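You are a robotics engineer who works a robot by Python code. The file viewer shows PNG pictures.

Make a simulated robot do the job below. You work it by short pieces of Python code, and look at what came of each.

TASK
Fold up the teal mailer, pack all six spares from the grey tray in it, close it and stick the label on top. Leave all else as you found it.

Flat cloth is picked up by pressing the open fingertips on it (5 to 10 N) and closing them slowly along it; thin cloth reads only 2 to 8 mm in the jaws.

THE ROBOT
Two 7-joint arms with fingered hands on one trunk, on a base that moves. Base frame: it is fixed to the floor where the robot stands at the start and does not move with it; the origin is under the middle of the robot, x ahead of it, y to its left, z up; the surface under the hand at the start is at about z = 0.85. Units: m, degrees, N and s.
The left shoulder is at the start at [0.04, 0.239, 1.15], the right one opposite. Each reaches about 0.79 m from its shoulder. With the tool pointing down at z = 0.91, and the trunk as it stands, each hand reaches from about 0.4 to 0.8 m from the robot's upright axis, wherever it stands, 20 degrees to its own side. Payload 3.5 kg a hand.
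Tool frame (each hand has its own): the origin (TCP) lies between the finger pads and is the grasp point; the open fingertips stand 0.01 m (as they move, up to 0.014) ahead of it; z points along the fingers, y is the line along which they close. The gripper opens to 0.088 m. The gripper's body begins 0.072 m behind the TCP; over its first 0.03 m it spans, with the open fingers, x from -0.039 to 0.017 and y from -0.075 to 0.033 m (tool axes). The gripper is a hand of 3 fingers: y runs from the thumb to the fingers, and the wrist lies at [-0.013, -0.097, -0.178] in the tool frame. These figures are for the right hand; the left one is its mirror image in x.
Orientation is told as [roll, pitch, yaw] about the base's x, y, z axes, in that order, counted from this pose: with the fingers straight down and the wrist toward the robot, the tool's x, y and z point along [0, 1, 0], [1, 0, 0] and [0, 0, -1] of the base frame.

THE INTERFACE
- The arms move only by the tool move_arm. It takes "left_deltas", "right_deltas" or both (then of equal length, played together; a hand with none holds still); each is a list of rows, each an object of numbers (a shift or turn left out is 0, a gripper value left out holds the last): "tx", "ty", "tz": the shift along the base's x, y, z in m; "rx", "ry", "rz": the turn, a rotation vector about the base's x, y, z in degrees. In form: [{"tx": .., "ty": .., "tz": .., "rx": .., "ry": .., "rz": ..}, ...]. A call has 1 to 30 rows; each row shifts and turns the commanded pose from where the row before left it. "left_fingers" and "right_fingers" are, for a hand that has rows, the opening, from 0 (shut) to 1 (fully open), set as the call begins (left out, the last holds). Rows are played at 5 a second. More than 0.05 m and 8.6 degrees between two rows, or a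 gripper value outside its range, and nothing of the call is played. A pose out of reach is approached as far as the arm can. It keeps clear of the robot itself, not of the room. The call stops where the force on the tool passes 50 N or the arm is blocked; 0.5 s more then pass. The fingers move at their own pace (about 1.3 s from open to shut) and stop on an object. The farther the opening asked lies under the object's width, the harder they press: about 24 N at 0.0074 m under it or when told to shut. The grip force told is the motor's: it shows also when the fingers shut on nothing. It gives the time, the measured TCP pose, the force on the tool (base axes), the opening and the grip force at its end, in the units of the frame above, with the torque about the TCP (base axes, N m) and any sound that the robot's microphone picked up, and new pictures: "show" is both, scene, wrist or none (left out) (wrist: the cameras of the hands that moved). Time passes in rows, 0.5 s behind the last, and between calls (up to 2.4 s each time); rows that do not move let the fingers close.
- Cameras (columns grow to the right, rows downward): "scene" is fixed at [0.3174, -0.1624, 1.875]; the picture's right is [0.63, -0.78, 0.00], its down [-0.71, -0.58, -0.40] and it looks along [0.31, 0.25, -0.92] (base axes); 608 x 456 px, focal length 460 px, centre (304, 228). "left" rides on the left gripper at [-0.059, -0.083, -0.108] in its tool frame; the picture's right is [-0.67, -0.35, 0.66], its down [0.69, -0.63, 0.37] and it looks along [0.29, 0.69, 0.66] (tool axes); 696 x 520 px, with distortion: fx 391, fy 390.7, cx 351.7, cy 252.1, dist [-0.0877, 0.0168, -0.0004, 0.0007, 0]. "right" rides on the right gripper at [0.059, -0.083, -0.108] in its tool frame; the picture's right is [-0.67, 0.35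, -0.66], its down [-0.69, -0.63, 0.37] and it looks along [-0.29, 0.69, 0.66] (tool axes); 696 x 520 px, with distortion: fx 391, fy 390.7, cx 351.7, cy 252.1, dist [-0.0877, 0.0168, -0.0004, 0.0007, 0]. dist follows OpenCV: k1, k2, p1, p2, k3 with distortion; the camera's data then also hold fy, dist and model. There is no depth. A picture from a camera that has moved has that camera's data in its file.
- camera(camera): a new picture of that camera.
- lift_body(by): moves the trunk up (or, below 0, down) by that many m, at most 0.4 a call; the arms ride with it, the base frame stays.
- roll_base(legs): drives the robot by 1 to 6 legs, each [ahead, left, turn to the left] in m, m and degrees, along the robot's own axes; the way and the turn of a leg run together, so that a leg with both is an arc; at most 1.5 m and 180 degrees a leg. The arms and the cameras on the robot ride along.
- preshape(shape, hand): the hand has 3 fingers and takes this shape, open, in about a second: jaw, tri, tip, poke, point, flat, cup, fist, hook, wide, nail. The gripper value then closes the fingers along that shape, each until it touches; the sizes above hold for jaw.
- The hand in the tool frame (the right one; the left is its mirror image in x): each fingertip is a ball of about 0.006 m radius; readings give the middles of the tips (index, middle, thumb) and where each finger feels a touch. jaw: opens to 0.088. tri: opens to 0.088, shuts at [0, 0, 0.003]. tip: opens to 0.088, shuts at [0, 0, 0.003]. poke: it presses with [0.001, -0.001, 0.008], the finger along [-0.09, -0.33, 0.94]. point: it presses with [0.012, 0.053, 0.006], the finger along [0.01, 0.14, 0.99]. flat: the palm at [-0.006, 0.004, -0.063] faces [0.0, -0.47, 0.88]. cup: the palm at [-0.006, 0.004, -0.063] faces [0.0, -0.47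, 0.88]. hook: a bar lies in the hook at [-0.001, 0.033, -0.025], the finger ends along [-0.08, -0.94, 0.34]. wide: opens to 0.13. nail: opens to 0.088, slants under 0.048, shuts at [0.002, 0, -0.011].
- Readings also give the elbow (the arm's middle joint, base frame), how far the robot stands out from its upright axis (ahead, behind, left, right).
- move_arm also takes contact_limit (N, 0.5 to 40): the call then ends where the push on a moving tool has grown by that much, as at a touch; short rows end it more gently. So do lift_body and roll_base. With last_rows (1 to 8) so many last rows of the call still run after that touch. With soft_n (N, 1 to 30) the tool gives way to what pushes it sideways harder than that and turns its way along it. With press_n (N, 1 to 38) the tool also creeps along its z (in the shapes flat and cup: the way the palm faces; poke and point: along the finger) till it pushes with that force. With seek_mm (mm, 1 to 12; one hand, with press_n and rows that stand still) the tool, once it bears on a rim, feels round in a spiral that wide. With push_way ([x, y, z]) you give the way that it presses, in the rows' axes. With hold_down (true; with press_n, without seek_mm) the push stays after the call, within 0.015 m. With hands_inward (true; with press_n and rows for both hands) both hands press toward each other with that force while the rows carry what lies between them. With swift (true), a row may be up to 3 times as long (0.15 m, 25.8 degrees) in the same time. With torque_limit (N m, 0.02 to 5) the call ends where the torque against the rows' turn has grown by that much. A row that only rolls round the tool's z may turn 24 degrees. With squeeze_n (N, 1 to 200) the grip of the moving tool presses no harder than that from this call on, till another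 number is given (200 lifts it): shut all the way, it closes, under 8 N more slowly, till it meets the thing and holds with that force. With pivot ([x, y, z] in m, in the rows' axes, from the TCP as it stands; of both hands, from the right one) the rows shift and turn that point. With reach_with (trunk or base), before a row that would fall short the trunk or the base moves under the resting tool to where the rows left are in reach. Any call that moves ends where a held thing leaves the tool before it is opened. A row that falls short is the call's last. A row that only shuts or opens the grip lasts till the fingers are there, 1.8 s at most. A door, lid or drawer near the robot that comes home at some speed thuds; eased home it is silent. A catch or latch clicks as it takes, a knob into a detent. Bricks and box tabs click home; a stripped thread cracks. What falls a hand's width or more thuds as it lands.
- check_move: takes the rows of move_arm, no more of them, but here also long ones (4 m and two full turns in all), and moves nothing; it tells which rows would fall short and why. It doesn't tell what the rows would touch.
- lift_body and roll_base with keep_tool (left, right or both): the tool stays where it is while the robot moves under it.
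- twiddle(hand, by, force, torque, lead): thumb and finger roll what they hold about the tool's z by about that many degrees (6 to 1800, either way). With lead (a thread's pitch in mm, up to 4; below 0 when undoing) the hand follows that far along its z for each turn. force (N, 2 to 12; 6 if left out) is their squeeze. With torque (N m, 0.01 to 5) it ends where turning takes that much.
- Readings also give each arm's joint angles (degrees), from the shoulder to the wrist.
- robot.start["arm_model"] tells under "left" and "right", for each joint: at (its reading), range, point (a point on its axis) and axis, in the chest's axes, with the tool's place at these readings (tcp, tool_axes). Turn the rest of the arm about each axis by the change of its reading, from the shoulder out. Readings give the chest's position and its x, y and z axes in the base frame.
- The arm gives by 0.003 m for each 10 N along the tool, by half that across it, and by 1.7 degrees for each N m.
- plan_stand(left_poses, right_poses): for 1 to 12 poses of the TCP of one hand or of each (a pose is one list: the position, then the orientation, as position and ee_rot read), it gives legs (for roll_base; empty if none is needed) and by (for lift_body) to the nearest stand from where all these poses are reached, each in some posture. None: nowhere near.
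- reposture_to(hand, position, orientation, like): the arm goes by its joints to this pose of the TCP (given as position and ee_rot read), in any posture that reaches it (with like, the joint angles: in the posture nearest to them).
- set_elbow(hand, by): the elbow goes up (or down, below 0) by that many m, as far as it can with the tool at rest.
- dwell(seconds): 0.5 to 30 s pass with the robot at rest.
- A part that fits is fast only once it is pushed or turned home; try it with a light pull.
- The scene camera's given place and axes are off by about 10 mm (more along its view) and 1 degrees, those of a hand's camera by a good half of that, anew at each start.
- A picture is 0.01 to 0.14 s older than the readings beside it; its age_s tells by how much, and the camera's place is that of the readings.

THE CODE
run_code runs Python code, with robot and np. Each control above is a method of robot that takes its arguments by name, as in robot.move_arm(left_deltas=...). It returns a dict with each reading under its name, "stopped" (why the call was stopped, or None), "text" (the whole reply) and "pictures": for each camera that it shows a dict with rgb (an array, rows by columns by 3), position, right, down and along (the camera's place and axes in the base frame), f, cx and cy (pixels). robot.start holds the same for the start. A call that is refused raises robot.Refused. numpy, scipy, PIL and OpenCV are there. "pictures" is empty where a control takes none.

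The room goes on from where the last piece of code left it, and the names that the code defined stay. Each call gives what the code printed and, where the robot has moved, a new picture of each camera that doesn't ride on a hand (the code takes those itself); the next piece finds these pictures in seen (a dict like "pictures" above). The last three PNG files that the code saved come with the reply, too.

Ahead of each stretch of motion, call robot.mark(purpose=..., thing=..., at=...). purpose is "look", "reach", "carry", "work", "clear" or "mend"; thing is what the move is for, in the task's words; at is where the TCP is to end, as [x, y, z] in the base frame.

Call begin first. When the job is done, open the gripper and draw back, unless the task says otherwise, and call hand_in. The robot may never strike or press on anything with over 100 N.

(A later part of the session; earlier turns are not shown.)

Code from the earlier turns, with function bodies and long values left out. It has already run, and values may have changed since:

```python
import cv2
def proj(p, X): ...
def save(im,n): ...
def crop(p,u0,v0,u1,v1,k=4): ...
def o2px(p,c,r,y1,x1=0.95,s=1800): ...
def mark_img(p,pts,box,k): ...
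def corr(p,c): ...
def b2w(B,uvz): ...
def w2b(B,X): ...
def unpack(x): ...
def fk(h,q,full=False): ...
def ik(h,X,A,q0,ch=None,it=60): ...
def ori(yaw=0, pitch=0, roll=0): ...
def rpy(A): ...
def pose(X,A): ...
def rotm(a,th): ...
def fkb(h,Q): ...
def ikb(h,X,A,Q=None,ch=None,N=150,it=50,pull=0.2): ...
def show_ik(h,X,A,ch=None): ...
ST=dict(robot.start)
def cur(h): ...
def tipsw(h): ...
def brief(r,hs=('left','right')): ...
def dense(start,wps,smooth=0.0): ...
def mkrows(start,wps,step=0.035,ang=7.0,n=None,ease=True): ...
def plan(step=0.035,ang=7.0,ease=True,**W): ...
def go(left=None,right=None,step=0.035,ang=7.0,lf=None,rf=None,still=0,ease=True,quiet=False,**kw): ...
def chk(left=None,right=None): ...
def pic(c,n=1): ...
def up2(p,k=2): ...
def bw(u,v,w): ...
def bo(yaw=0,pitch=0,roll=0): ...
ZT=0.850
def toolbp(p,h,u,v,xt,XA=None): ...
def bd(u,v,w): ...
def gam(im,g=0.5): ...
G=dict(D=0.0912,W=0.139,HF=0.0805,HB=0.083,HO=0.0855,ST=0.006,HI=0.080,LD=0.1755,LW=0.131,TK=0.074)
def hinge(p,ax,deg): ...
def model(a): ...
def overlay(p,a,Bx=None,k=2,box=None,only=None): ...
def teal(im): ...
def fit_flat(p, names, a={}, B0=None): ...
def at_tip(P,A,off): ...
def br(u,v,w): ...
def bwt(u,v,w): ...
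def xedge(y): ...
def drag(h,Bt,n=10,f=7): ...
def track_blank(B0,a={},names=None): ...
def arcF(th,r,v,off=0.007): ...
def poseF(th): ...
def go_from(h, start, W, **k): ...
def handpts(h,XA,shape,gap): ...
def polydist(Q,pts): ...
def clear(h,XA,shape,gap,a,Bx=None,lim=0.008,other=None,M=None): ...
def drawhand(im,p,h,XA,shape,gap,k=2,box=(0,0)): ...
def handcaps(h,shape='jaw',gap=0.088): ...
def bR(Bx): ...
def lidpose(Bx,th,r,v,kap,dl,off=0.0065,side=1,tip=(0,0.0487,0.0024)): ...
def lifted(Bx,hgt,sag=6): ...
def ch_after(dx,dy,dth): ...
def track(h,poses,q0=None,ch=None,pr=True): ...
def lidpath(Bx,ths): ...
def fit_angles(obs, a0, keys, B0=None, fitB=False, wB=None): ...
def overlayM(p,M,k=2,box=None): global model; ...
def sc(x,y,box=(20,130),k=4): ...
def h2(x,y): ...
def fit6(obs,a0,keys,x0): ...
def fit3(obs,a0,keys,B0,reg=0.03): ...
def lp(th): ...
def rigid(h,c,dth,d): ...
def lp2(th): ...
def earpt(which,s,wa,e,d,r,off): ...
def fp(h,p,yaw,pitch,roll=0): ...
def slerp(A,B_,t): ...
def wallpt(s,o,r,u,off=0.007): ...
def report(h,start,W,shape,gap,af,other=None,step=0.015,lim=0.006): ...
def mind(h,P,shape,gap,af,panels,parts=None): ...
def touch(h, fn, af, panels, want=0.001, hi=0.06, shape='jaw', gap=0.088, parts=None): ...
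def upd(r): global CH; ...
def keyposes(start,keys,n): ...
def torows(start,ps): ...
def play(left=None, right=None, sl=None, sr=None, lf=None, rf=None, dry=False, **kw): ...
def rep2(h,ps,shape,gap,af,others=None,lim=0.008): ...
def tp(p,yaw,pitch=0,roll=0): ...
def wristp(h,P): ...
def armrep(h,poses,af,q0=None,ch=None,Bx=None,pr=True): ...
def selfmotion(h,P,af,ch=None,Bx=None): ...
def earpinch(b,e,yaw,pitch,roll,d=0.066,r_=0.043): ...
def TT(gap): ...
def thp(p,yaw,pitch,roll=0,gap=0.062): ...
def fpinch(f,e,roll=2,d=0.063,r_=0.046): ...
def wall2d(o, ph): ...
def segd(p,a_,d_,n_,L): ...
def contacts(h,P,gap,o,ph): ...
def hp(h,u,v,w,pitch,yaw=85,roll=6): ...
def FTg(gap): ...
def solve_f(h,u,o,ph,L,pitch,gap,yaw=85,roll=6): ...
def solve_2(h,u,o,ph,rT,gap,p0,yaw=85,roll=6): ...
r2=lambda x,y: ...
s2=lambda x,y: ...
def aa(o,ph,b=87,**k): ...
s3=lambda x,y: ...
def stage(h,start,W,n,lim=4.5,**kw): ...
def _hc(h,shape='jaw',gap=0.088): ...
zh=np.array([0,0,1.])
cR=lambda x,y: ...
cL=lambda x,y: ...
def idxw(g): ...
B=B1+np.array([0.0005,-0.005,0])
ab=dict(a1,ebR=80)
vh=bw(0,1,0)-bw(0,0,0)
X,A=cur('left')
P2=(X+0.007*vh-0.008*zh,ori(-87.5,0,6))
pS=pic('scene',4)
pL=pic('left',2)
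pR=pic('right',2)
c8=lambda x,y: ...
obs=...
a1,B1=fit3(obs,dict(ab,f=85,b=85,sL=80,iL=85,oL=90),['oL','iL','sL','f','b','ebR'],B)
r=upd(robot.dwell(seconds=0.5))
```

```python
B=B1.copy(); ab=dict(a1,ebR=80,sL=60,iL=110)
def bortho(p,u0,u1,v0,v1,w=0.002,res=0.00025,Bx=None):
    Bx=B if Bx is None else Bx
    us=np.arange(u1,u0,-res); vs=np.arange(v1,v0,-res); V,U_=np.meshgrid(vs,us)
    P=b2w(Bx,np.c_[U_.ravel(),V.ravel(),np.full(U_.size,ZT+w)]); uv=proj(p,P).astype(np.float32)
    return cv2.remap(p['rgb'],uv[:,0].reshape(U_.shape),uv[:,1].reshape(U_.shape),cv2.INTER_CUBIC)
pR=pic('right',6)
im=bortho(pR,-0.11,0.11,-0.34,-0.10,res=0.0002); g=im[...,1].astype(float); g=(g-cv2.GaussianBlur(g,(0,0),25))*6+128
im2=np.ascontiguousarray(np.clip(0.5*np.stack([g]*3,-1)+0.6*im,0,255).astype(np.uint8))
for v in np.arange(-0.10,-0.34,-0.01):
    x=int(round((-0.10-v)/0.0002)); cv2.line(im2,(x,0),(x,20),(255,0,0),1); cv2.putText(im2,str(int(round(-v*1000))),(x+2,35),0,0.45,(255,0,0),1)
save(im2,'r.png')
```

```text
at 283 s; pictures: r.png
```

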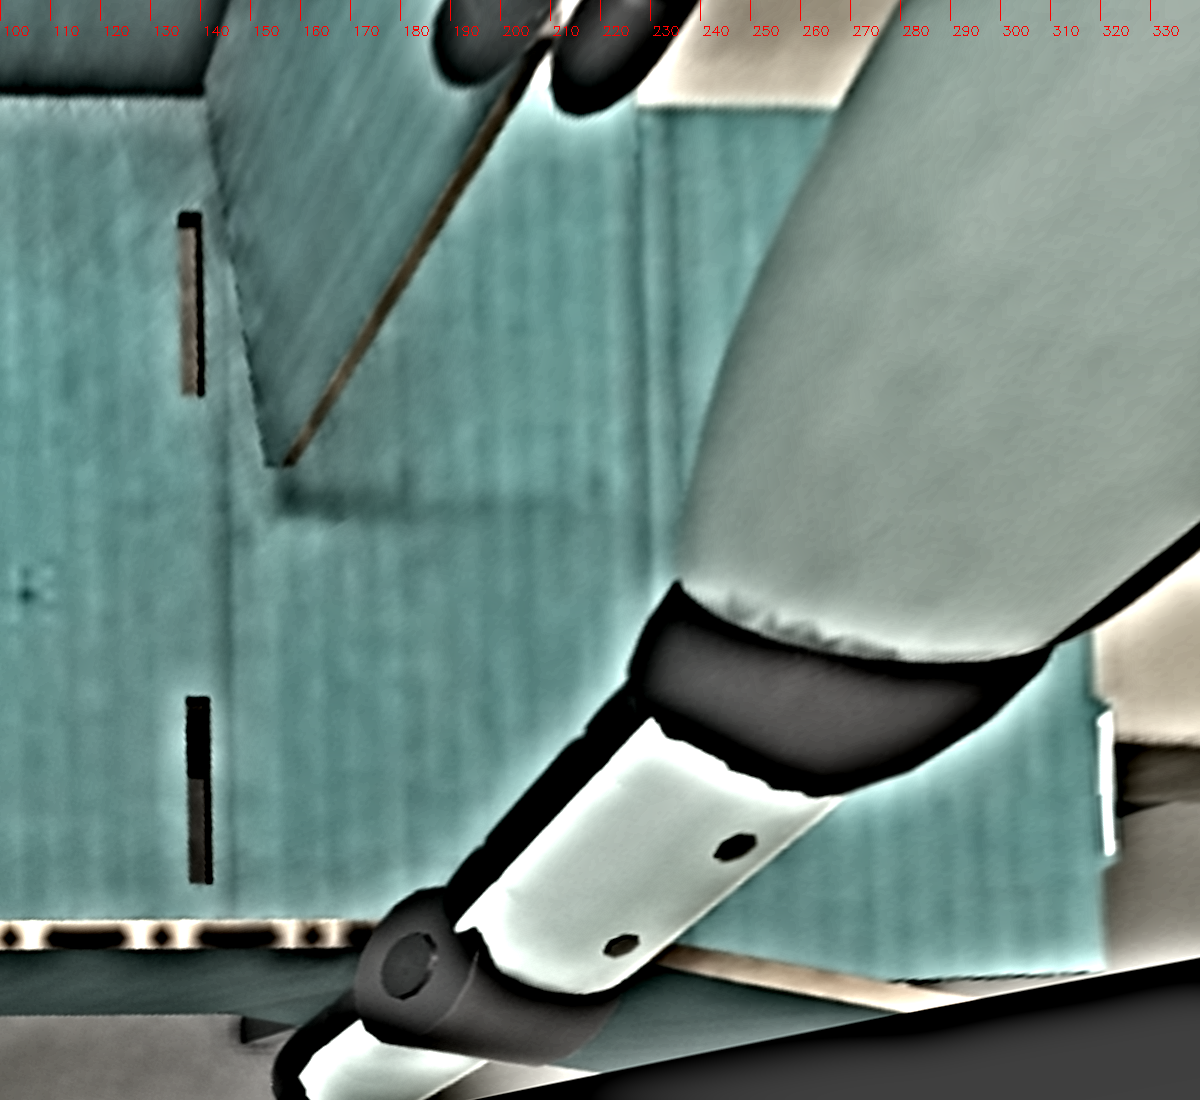

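```python
uh=bw(1,0,0)-bw(0,0,0); vh=bw(0,1,0)-bw(0,0,0)
X,A=cur('left'); P1=(X-0.006*vh-0.022*zh-0.008*uh,ori(-87.3,0,6))
print(w2b(B,P1[0]),clear('left',P1,'jaw',0.022,aa(90,170)))
robot.mark(purpose='work',thing='teal mailer left wall',at=P1[0].tolist())
r=play(left=keyposes(cur('left'),[(1,(X-0.002*vh,A)),(5,P1)],5),lf=0.36,contact_limit=14); Lcmd=P1; print(r['left_fingertips'])
if not r['stopped']:
    P2=(P1[0]+0.003*vh,P1[1])
    r=play(left=keyposes(Lcmd,[(3,P2)],10),sl=Lcmd,lf=0.0,squeeze_n=200); Lcmd=P2; print(r['left_fingertips'])
pS=pic('scene',4);pL=pic('left',2)
save(gam(crop(pS,80,240,220,380,8),0.6),'s.png'); save(crop(pL,0,0,696,520,2),'l.png')
```

```text
[0.00981528 0.13301804 0.8792    ] {'thm/efL': 8, 'thm/ebL': 4, 'ttip/ebL': 2, 'thm/oL': 2, 'ttip/oL': 5, 'thm/iL': 8, 'itip/iL': 0, 'mtip/iL': 0, 'idx/iL': 5, 'palm/iL': 4}
left rows 5 max step 0.006 0.4
t 285.1 stopped: None
  left [0.2952, 0.2659, 0.8799] [6.1, -0.2, -87.2] F [1.0, -0.5, 1.9] gap 0.0329 grip 0.0 q [50, 52, -46, 115, 92, -73, 3]
  | left_touch: [[-0.0063, 0.0184, 0.0041], [0.0092, 0.0195, 0.0041], [-0.0001, -0.0094, 0.0007]]
  | left joints allow a turn about the tool's z of: [240.0, -120.0]
   miss left [-1.2 -0.1  0.7] 0.2
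[[-0.0059, 0.0243, 0.0024], [0.0091, 0.0235, 0.0023], [0.0003, -0.0139, 0.0016]]
left rows 10 max step 0.001 0.0
t 287.4 stopped: None
  left [0.2961, 0.2697, 0.8783] [6.1, -0.1, -87.2] F [1.1, 0.6, -0.8] gap 0.0149 grip 24.3 q [50, 52, -46, 115, 92, -73, 3]
  | left_mean force: [0.32, 0.3, 0.17]
  | left_touch: [[-0.0071, 0.0111, 0.0015], [0.0102, 0.0104, 0.0012], [-0.0002, -0.0002, -0.0001]]
  | right_mean force: [0.02, 0.19, 0.03]
  | left joints allow a turn about the tool's z of: [240.0, -130.0]
   miss left [-0.1  0.7 -0.9] 0.2
[[-0.0062, 0.0141, 0.0023], [0.01, 0.0142, 0.0024], [0.0007, -0.0021, -0.0006]]
at 287 s; pictures: scene, s.png, l.png
```

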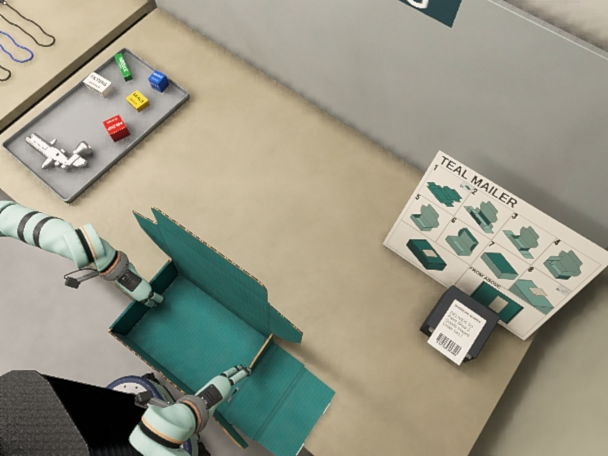

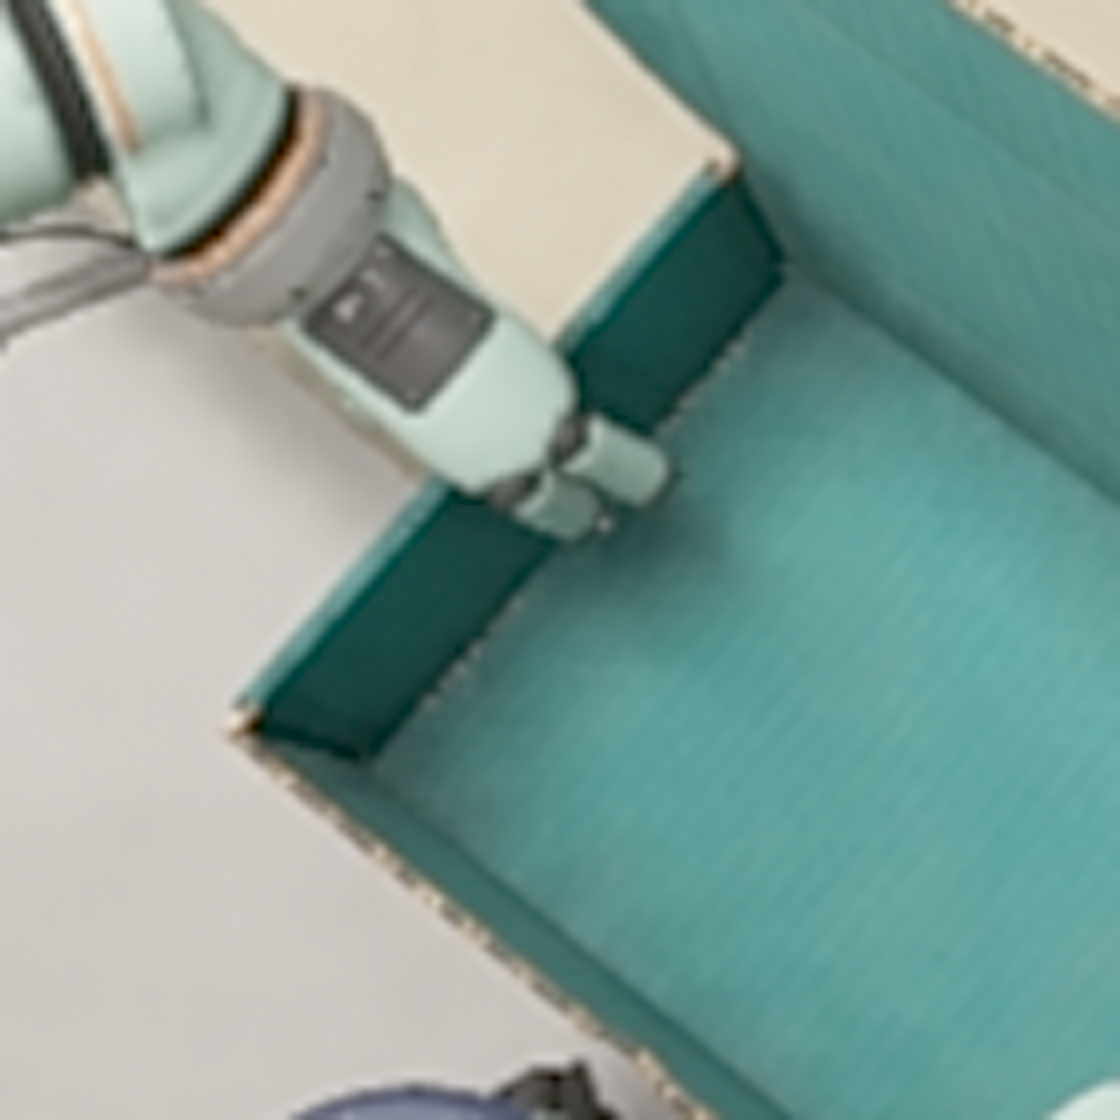

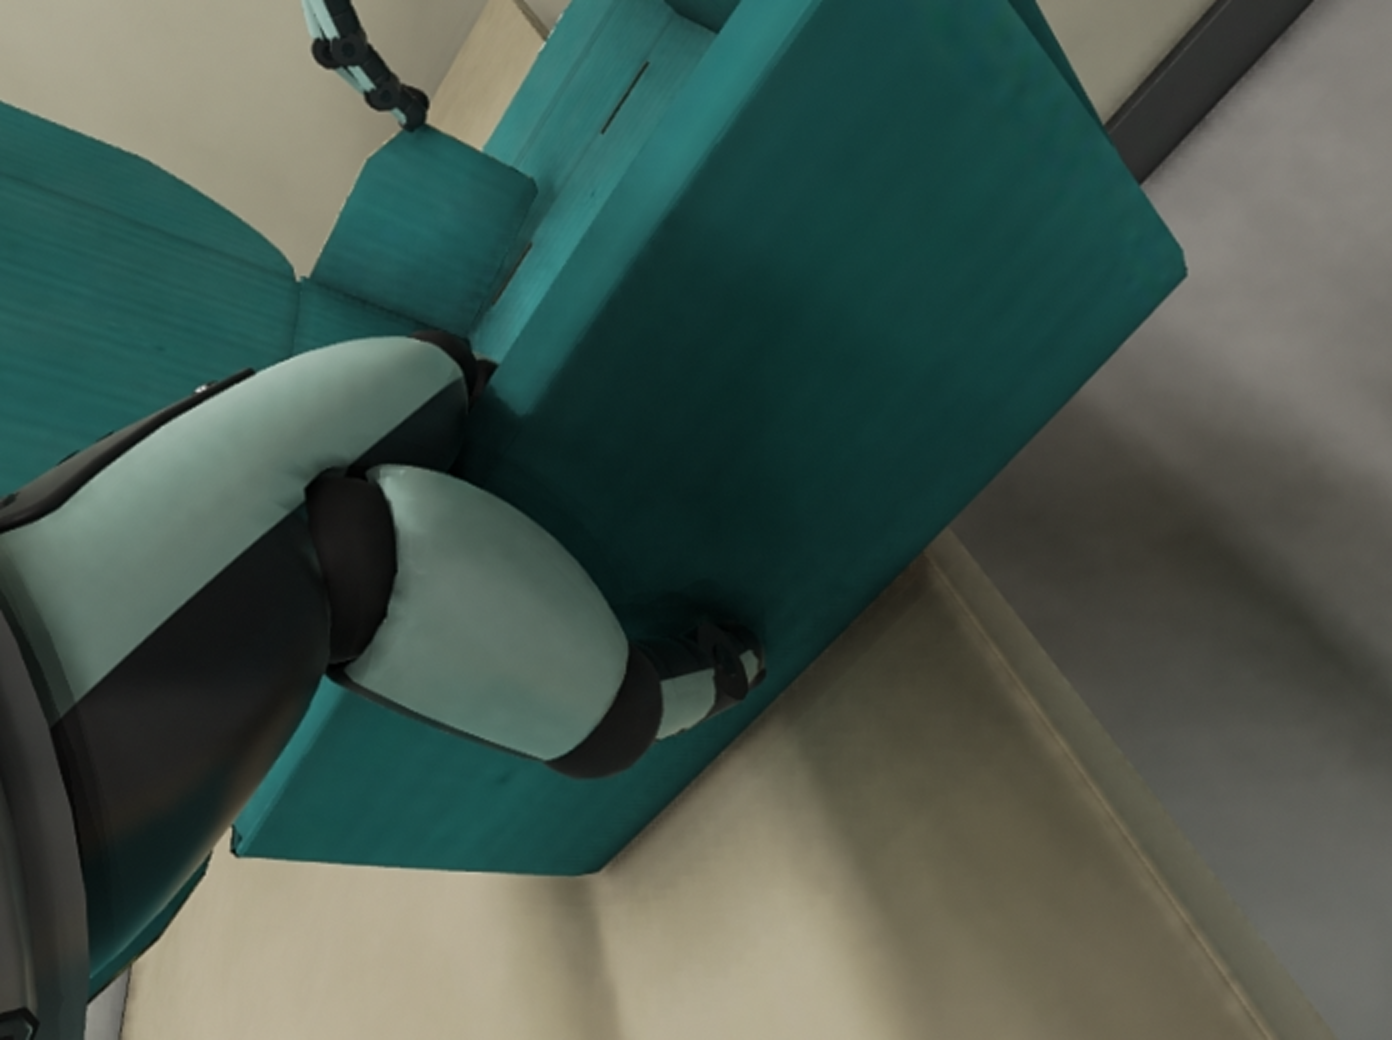

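```python
robot.mark(purpose='work',thing='teal mailer left wall tabs',at=(cur('left')[0]-0.006*zh).tolist())
r=upd(robot.move_arm(left_deltas=[{}]*8,press_n=26)); brief(r,['left']); print(r['left_fingertips'],r['left_wrist_torque'])
pS=pic('scene',4);pL=pic('left',2)
save(gam(crop(pS,80,240,220,380,8),0.6),'s.png'); save(crop(pL,0,0,696,520,2),'l.png')
```

```text
t 289.2 stopped: None
  left [0.2952, 0.2663, 0.874] [6.1, -0.4, -87.4] F [-3.6, 4.0, 25.4] gap 0.0135 grip 24.2 q [50, 52, -46, 114, 91, -72, 2]
  | left_mean force: [-2.06, 2.82, 18.81]
  | left_touch: [[-0.004, 0.0091, 0.0013], [0.01, 0.009, 0.0018], [0.0005, 0.0001, -0.0008]]
  | right_mean force: [-0.01, 0.06, 0.07]
  | left joints allow a turn about the tool's z of: [240.0, -130.0]
[[-0.0036, 0.0117, 0.002], [0.009, 0.0125, 0.0014], [0.0006, -0.0039, 0.0013]] [0.08, 0.1, 0.01]
at 289 s; pictures: scene, s.png, l.png
```

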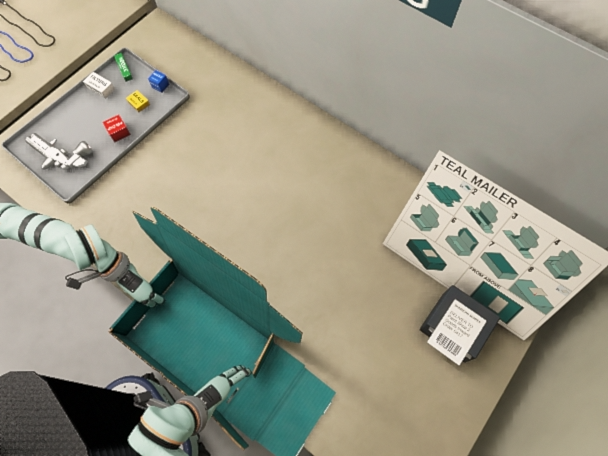

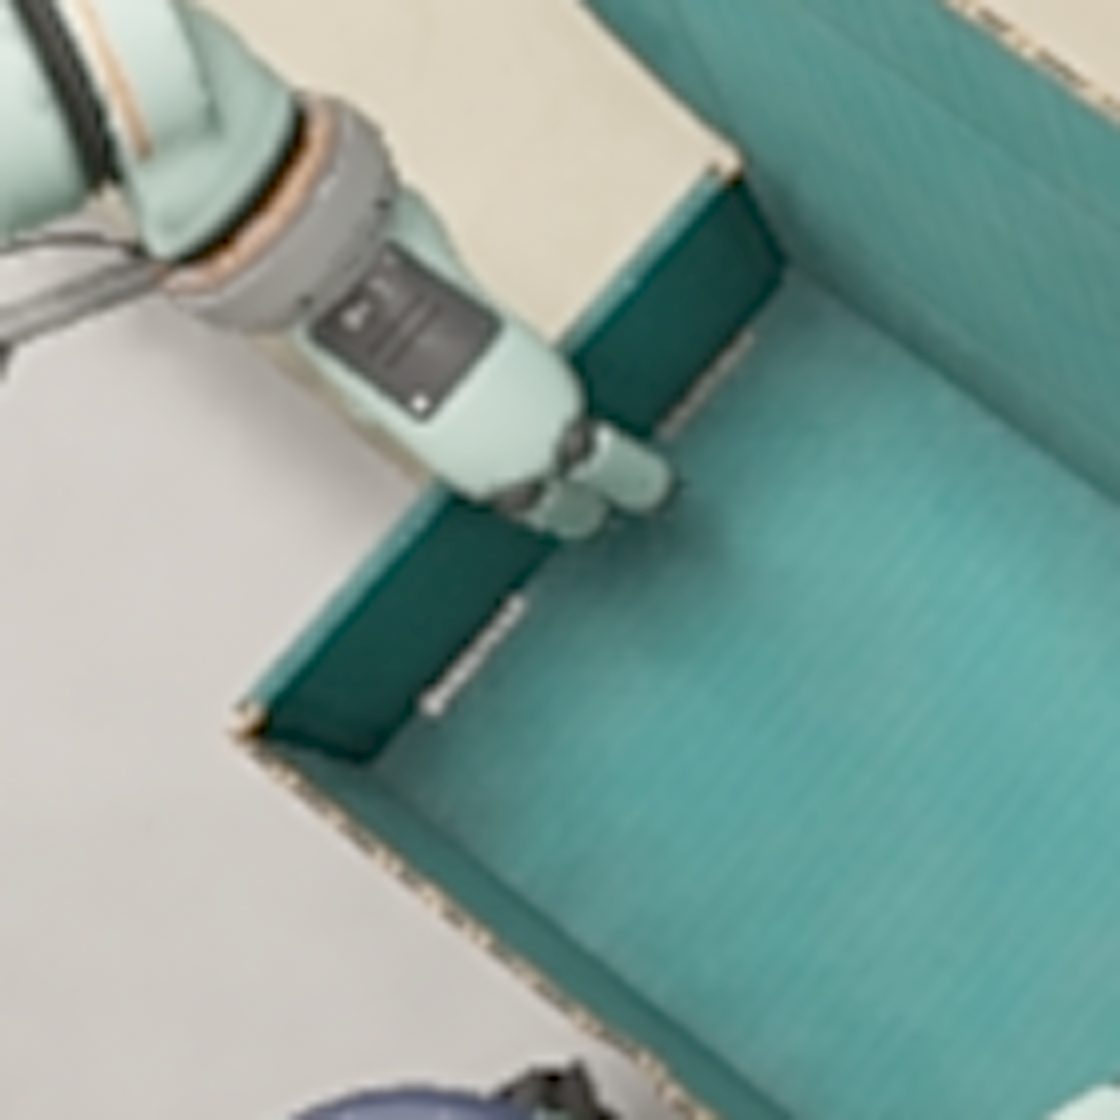

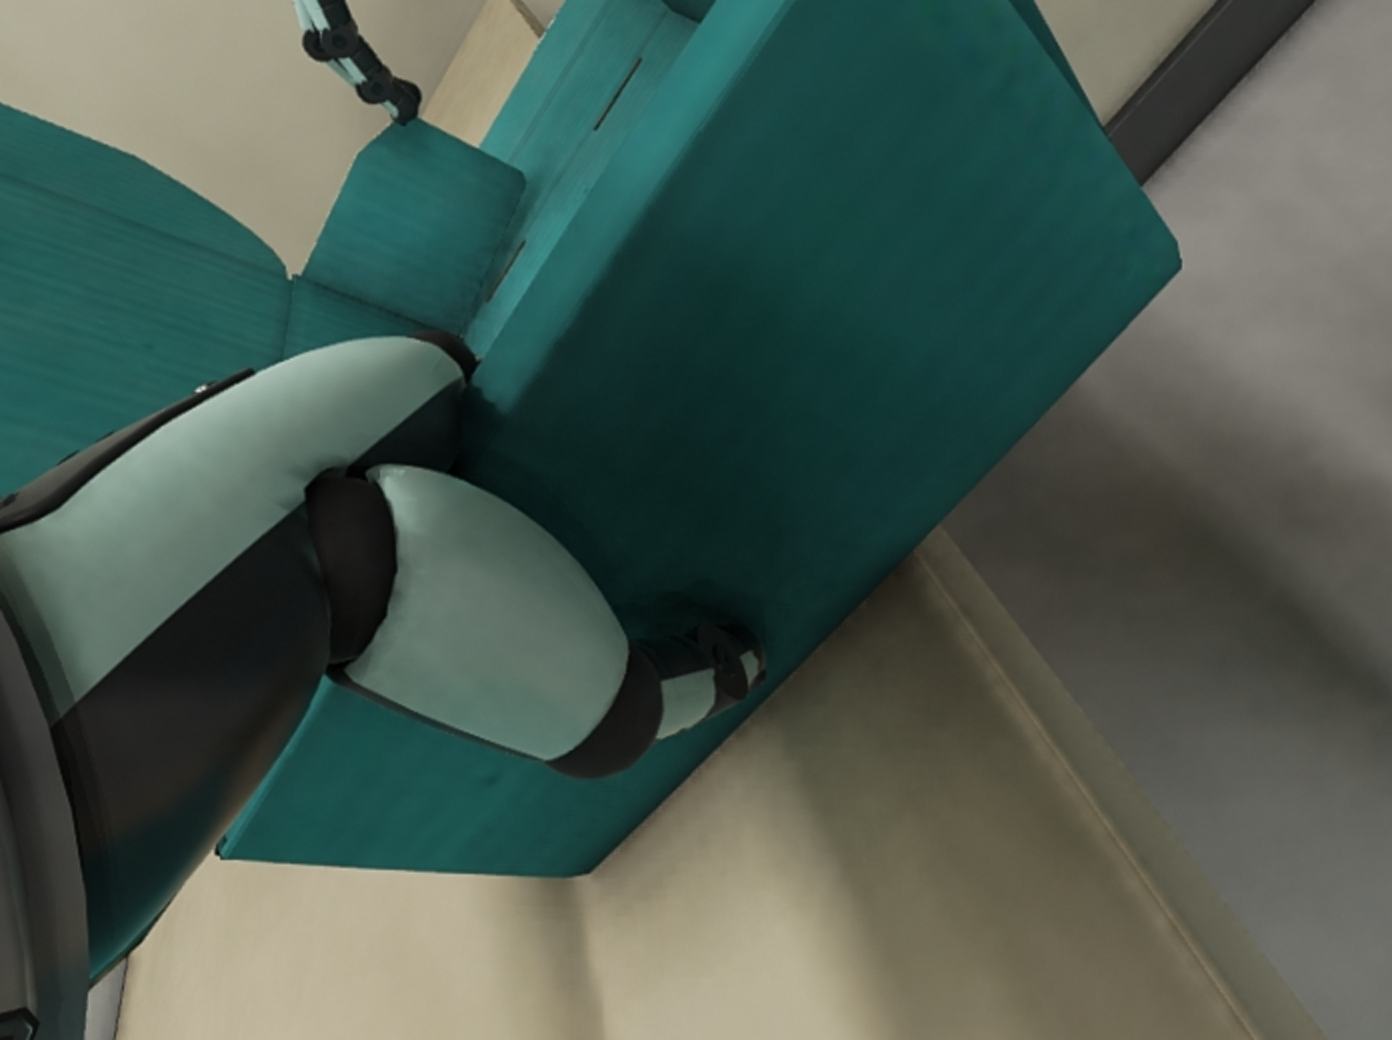

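```python
print(r['text']); print([k for k in r.keys()])
r=upd(robot.dwell(seconds=0.5)); brief(r,['left']); print(r['left_fingertips'])
pS=pic('scene',16)
save(gam(crop(pS,115,270,190,345,14),0.6),'s.png')
```

```text
clock: 289.2
left_position: [0.2952, 0.2663, 0.874]
left_ee_rot: [6.1, -0.4, -87.4]
left_force: [-3.6, 4.0, 25.4]
left_mean force: [-2.06, 2.82, 18.81]
left_wrist_torque: [0.08, 0.1, 0.01]
left_finger_gap: 0.0135
left_grasp_force: 24.2
left_shape: jaw
left_fingertips: [[-0.0036, 0.0117, 0.002], [0.009, 0.0125, 0.0014], [0.0006, -0.0039, 0.0013]]
left_touch: [[-0.004, 0.0091, 0.0013], [0.01, 0.009, 0.0018], [0.0005, 0.0001, -0.0008]]
left_joint angles: [49.7, 51.6, -45.7, 113.7, 91.4, -72.0, 1.5]
left_elbow: [0.1719, 0.6279, 1.019]
right_position: [0.2472, -0.005, 0.9232]
right_ee_rot: [0.2, 0.3, -8.8]
right_force: [-0.5, -0.1, 0.3]
right_mean force: [-0.01, 0.06, 0.07]
right_wrist_torque: [0.01, 0.01, 0.0]
right_finger_gap: 0.1113
right_grasp_force: 0.1
right_shape: wide
right_fingertips: [[0.005, 0.0607, -0.0051], [-0.009, 0.062, -0.0036], [0.0004, -0.0619, -0.0064]]
right_joint angles: [67.2, 68.7, -64.5, 132.4, 72.5, -94.2, 109.8]
right_elbow: [0.0174, -0.256, 1.1287]
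left joints allow a turn about the tool's z of: [240.0, -130.0]
trunk travel left (down, up): [-0.226, 0.229]
robot x, y, heading: [-0.1622, 0.2523, -10.2]
stands out: [0.523, 0.261, 0.501, 0.529]
chest position: [-0.1502, 0.2499, 1.149]
chest axes: [[0.9749, -0.1747, -0.1381], [0.1765, 0.9843, 0.0001], [0.1359, -0.0245, 0.9904]]
['stopped', 'text', 'clock', 'left_position', 'left_ee_rot', 'left_force', 'left_mean force', 'left_wrist_torque', 'left_finger_gap', 'left_grasp_force', 'left_shape', 'left_fingertips', 'left_touch', 'left_joint angles', 'left_elbow', 'right_position', 'right_ee_rot', 'right_force', 'right_mean force', 'right_wrist_torque', 'right_finger_gap', 'right_grasp_force', 'right_shape', 'right_fingertips', 'right_joint angles', 'right_elbow', "left joints allow a turn about the tool's z of", 'trunk travel left (down, up)', 'robot x, y, heading', 'stands out', 'chest position', 'chest axes', 'pictures']
t 289.7 stopped: None
  left [0.2953, 0.2663, 0.874] [6.1, -0.4, -87.4] F [-3.9, 4.1, 24.1] gap 0.0135 grip 23.8 q [50, 52, -46, 114, 91, -72, 2]
  | left_mean force: [-3.99, 3.8, 25.22]
  | left_touch: [[-0.0041, 0.0092, 0.0015], [0.0092, 0.0093, 0.0024], [-0.0003, -0.0003, -0.0001]]
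  | right_mean force: [-0.45, -0.14, -0.18]
[[-0.0036, 0.0117, 0.002], [0.009, 0.0125, 0.0014], [0.0006, -0.0039, 0.0013]]
at 290 s; pictures: scene, s.png
```

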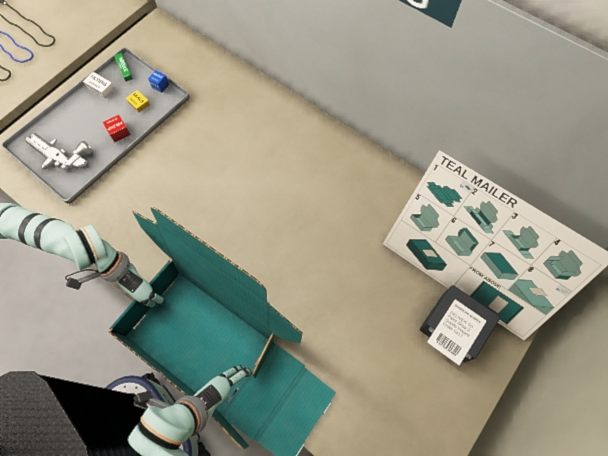

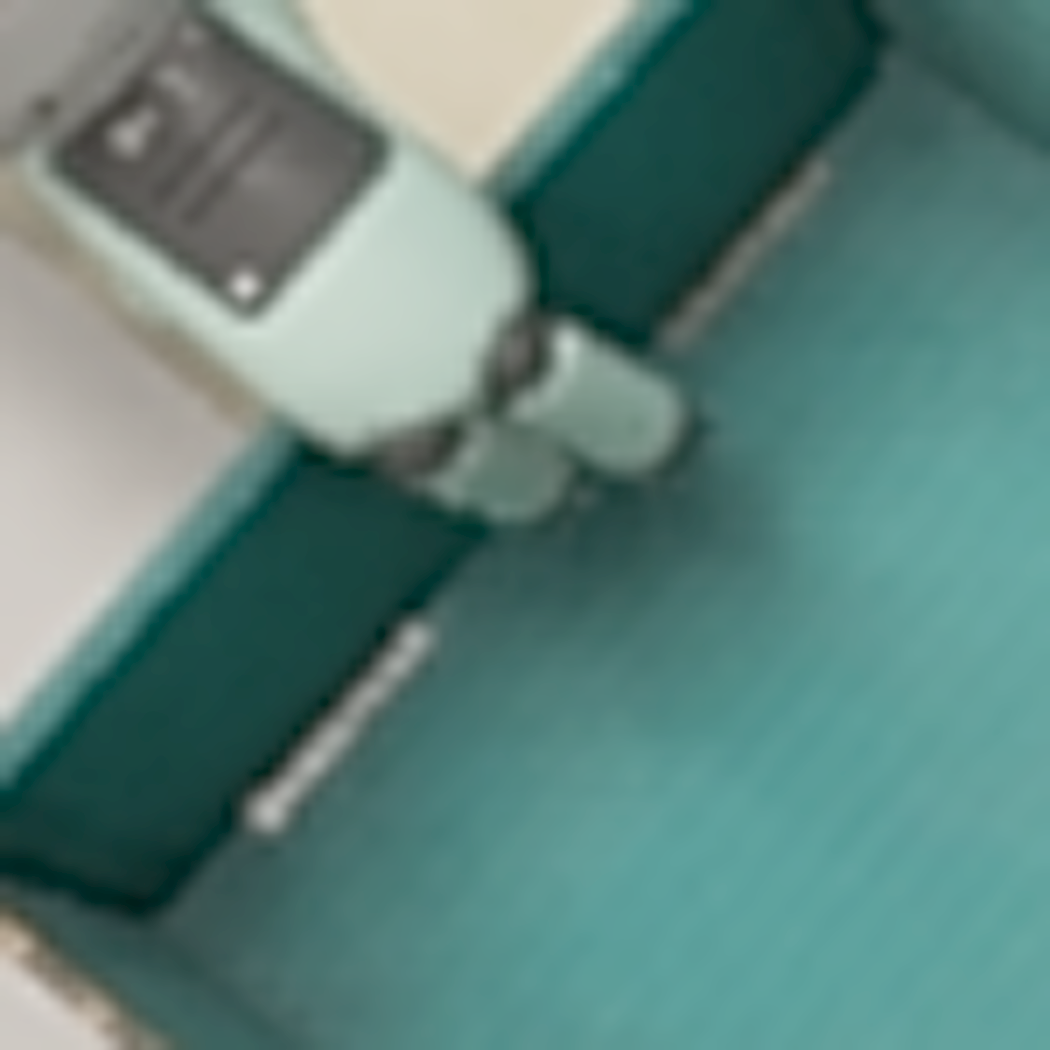

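```python
print([ (k,ST[k]) for k in ST if k not in r and k!='text'])
pL=pic('left',4); pR=pic('right',4)
save(gam(crop(pL,90,330,190,450,9),0.55),'l.png'); save(gam(crop(pL,200,0,420,230,5),0.7),'l2.png'); save(crop(pR,0,0,696,520,2),'r.png')
```

```text
[('arm_model', {'left': {'at': [-40.85, 73.4, 66.17, 129.34, 112.65, -87.04, 42.17], 'range': [[-66.0, 170.0], [-23.0, 147.0], [-147.0, 147.0], [2.0, 144.0], [-164.0, 164.0], [-164.0, 164.0], [-172.0, 172.0]], 'point': [[0.0376, 0.171, 0.0013], [0.0246, 0.237, 0.006], [-0.0083, 0.3199, -0.0081], [-0.0618, 0.5249, -0.0279], [0.0226, 0.5272, 0.0177], [0.1879, 0.4732, 0.1045], [0.227, 0.4733, 0.0657]], 'axis': [[0.0008, -0.9548, -0.2972], [0.7576, 0.1946, -0.6231], [0.3637, -0.9184, 0.1555], [0.474, 0.0388, -0.8796], [-0.8507, 0.2778, -0.4462], [-0.765, -0.641, -0.0614], [-0.7095, -0.001, 0.7047]], 'slides': [False, False, False, False, False, False, False], 'tcp': [0.3092, 0.4608, -0.0578], 'tool_axes': [[0.0008, 1.0, 0.0022], [0.9898, -0.0011, 0.1425], [0.1425, 0.0021, -0.9898]]}, 'right': {'at': [138.47, 36.73, -112.61, 111.62, -115.5, 66.78, -92.51], 'range': [[-66.0, 170.0], [-23.0, 147.0], [-147.0, 147.0], [2.0, 144.0], [-164.0, 164.0], [-164.0, 164.0], [-172.0, 172.0]], 'point': [[0.0377, -0.175, 0.0007], [0.0508, -0.2321, 0.0339], [0.1072, -0.2423, 0.1038], [0.2528, -0.2421, 0.2589], [0.2957, -0.1624, 0.227], [0.3401, -0.0054, 0.1215], [0.3791, -0.0053, 0.0827]], 'axis': [[-0.0003, -0.9558, 0.2939], [0.7499, -0.1947, -0.6323], [0.6234, -0.1122, 0.7738], [-0.6071, 0.5543, 0.5694], [0.2285, 0.808, -0.543], [-0.2542, 0.0416, -0.9663], [0.7099, 0.0013, -0.7043]], 'slides': [False, False, False, False, False, False, False], 'tcp': [0.4615, 0.0077, -0.0406], 'tool_axes': [[0.0015, 1.0, 0.0034], [0.9897, -0.0019, 0.1431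], [0.1431, 0.0031, -0.9897]]}}), ("left joints allow a turn about the tool's z of", [240.0, -130.0]), ("right joints allow a turn about the tool's z of", [40.0, -160.0]), ('right_still pressing with', 14), ('right_touch', None), ('stopped in row 5 (left hand)', "the force on the tool changed by as much as was asked; the commanded pose now lies on the row's line, as far along as the tool got"), ('left_still pressing with', 15), ('left hand out of reach, approached as far as the arm can', 'row 1 (row 1: the arm is stretched; short by 0.0 m and 0.0 degrees)'), ('stopped in row 7 (left hand)', "the force on the tool changed by as much as was asked; the commanded pose now lies on the row's line, as far along as the tool got"), ('stopped in row 6 (right hand)', "the force on the tool changed by as much as was asked; the commanded pose now lies on the row's line, as far along as the tool got"), ('stopped in row 2 (right hand)', 'the held thing left the tool; the commanded pose is now the measured one')]
at 290 s; pictures: l.png, l2.png, r.png
```

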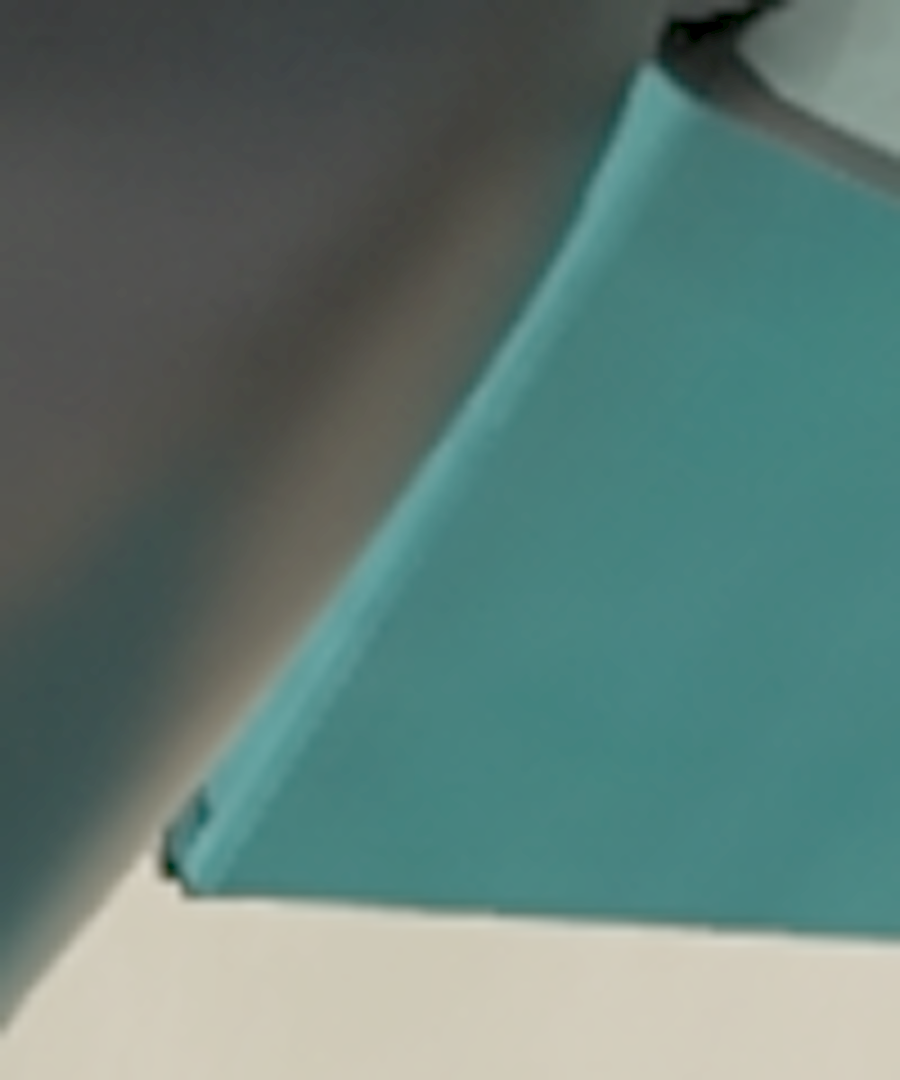

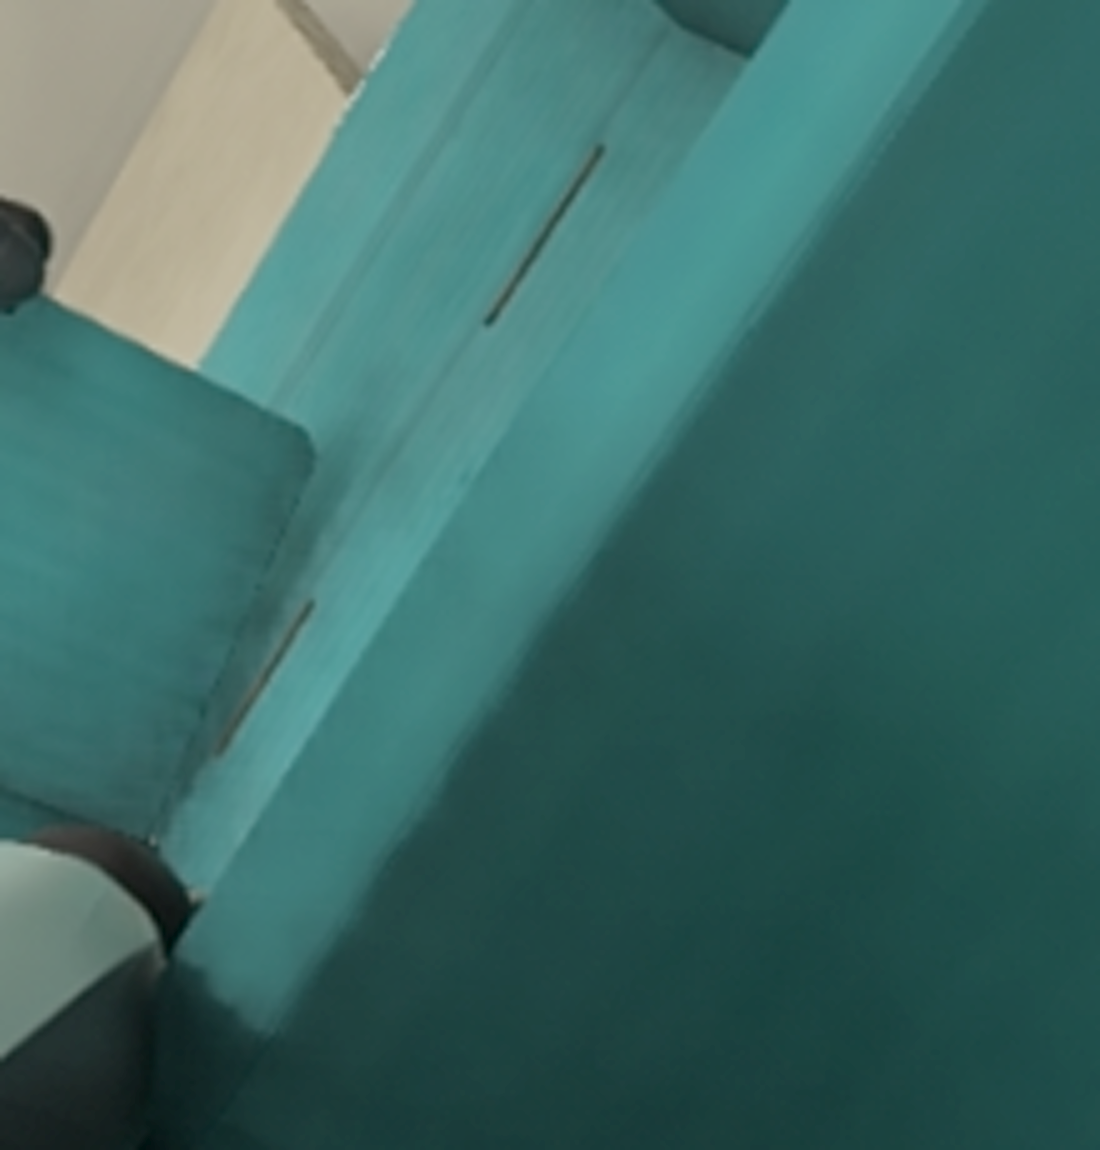

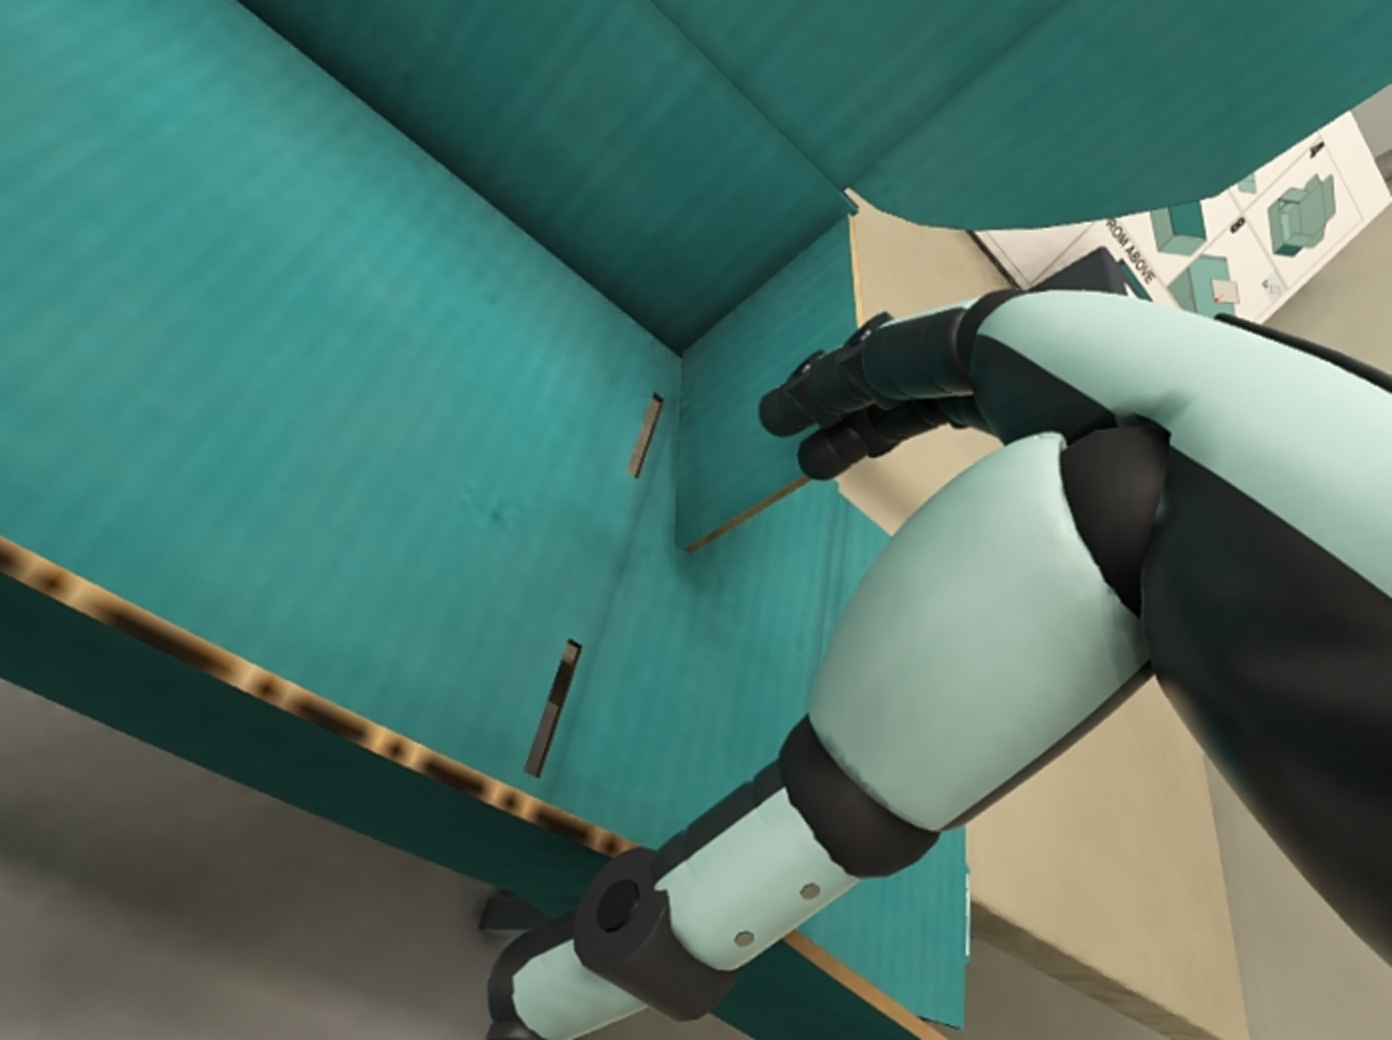

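```python
G['HO'],G['ST'],G['HI']=0.085,0.0066,0.082
obs=[(pL,'oL',0,h2(1182,268)),(pL,'oL',2,sc(200,893,(90,330),9)),(pL,'oL',3,h2(587,875)),(pS,'oL',1,c8(238,705)),(pS,'front',5,c8(235,735)),(pS,'back',2,c8(738,158)),(pR,'base',1,h2(682,356)),(pR,'back',1,h2(856,211)),(pL,'ebR',2,h2(415,118))]
a1,B1=fit3(obs,dict(ab,sL=90,iL=90,oL=90),['oL','f','b','ebR'],B)
im=np.ascontiguousarray(gam(crop(pL,200,0,420,230,5),0.7))
for s_,col in ((90,(255,0,0)),(65,(255,255,0)),(45,(255,0,255))):
    M=model(dict(a1,sL=s_,iL=180-s_)); cam=w2b(B1,pL['position'])
    for n,i,j in (('iL',0,3),('oL',1,2)):
        seg=M[n][i]+np.linspace(0,1,60)[:,None]*(M[n][j]-M[n][i])
        off=np.array([0,-0.0011*0.49,0.0011*0.87]) if n=='iL' else np.array([0,0.0011,0])
        uv=(proj(pL,b2w(B1,seg+off))+.5-[200,0])*5
        for k in range(0,59,2): cv2.line(im,tuple(uv[k].round().astype(int).tolist()),tuple(uv[k+1].round().astype(int).tolist()),col,1)
save(im,'l2.png'); print(cam,w2b(B1,cur('left')[0]))
```

```text
[0.2957 0.1266] 2.93 {'f': 83.9, 'b': 87.0, 'l': -0.3, 'efL': 86.2, 'efR': -6.8, 'ebL': 87.7, 'oL': 89.0, 'sL': 90, 'iL': 90, 'ebR': 93.0, 'dL': -2.1, 'oR': 0} res [0.4 1.  1.3 0.4 0.4 0.6 0.9 0.6 0.4]
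[-0.0593366   0.22738334  0.97502359] [0.00674474 0.139582   0.874     ]
at 290 s; pictures: l2.png
```

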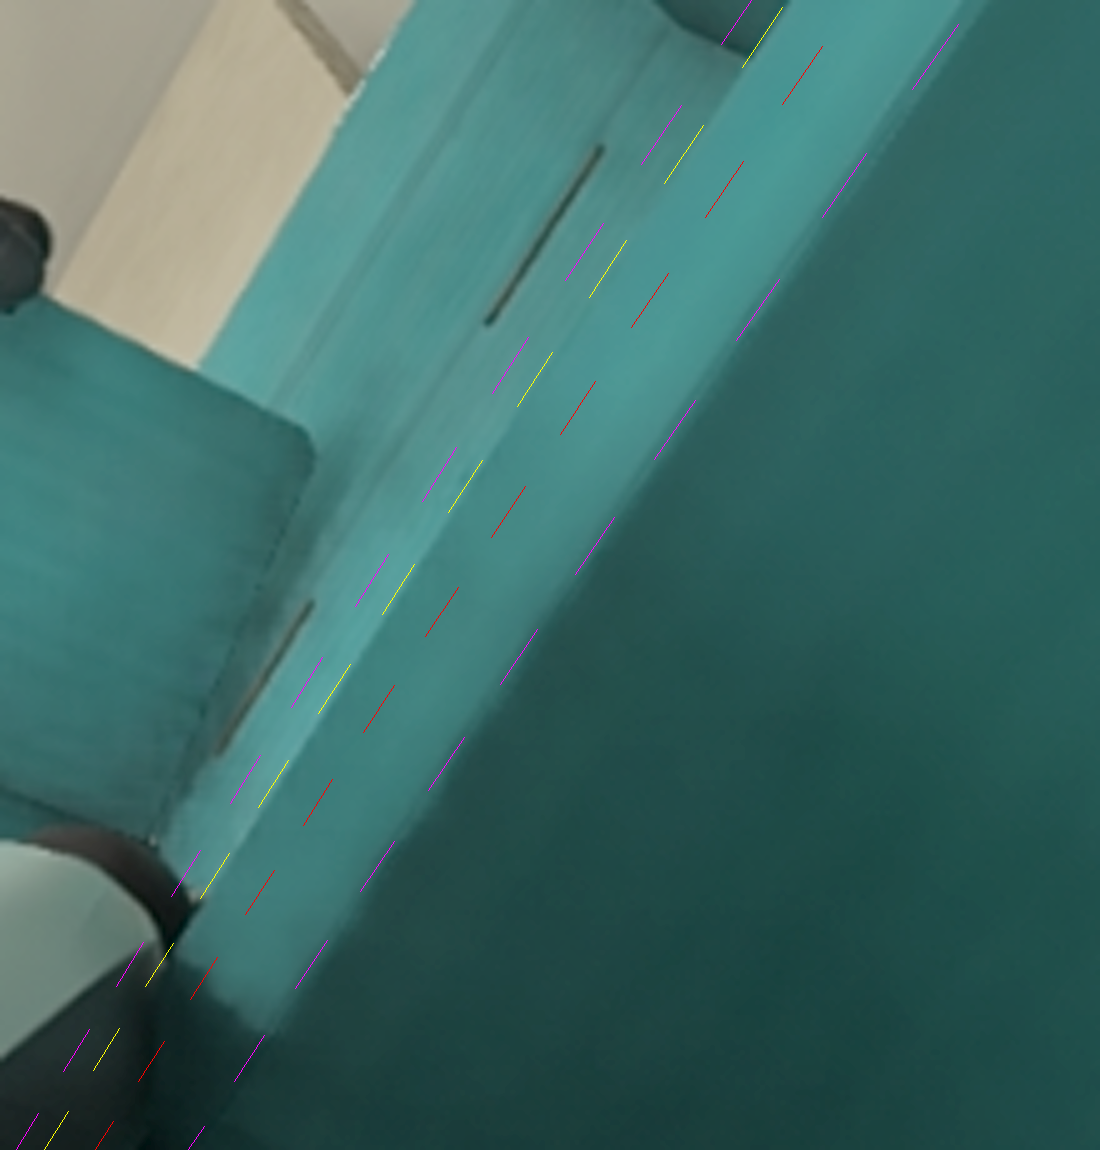

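```python
B=B1.copy(); ab=dict(a1,ebR=78,sL=65,iL=115)
r=upd(robot.move_arm(left_deltas=[{}]*10,left_fingers=0.0,squeeze_n=7,press_n=30)); brief(r,['left']); print(r['left_fingertips'],r['left_wrist_torque'])
pS=pic('scene',8);pL=pic('left',2)
save(gam(crop(pS,115,270,190,345,14),0.6),'s.png'); save(gam(crop(pL,200,0,420,230,5),0.7),'l2.png')
```

```text
t 291.9 stopped: None
  left [0.2977, 0.2661, 0.8658] [5.9, -0.6, -87.2] F [-1.3, 0.0, 32.3] gap 0.015 grip 6.9 q [49, 51, -46, 113, 91, -71, 1]
  | left_mean force: [-2.37, 0.3, 25.38]
  | left_touch: [[-0.0036, 0.0068, 0.0019], -, [-0.0004, -0.0025, 0.0003]]
  | right_mean force: [0.06, -0.03, 0.05]
  | left joints allow a turn about the tool's z of: [240.0, -130.0]
  | heard: click, click
[[-0.0036, 0.0117, 0.002], [0.009, 0.0125, 0.0014], [-0.0002, -0.0067, 0.0007]] [0.14, 0.33, 0.04]
at 292 s; pictures: scene, s.png, l2.png
```

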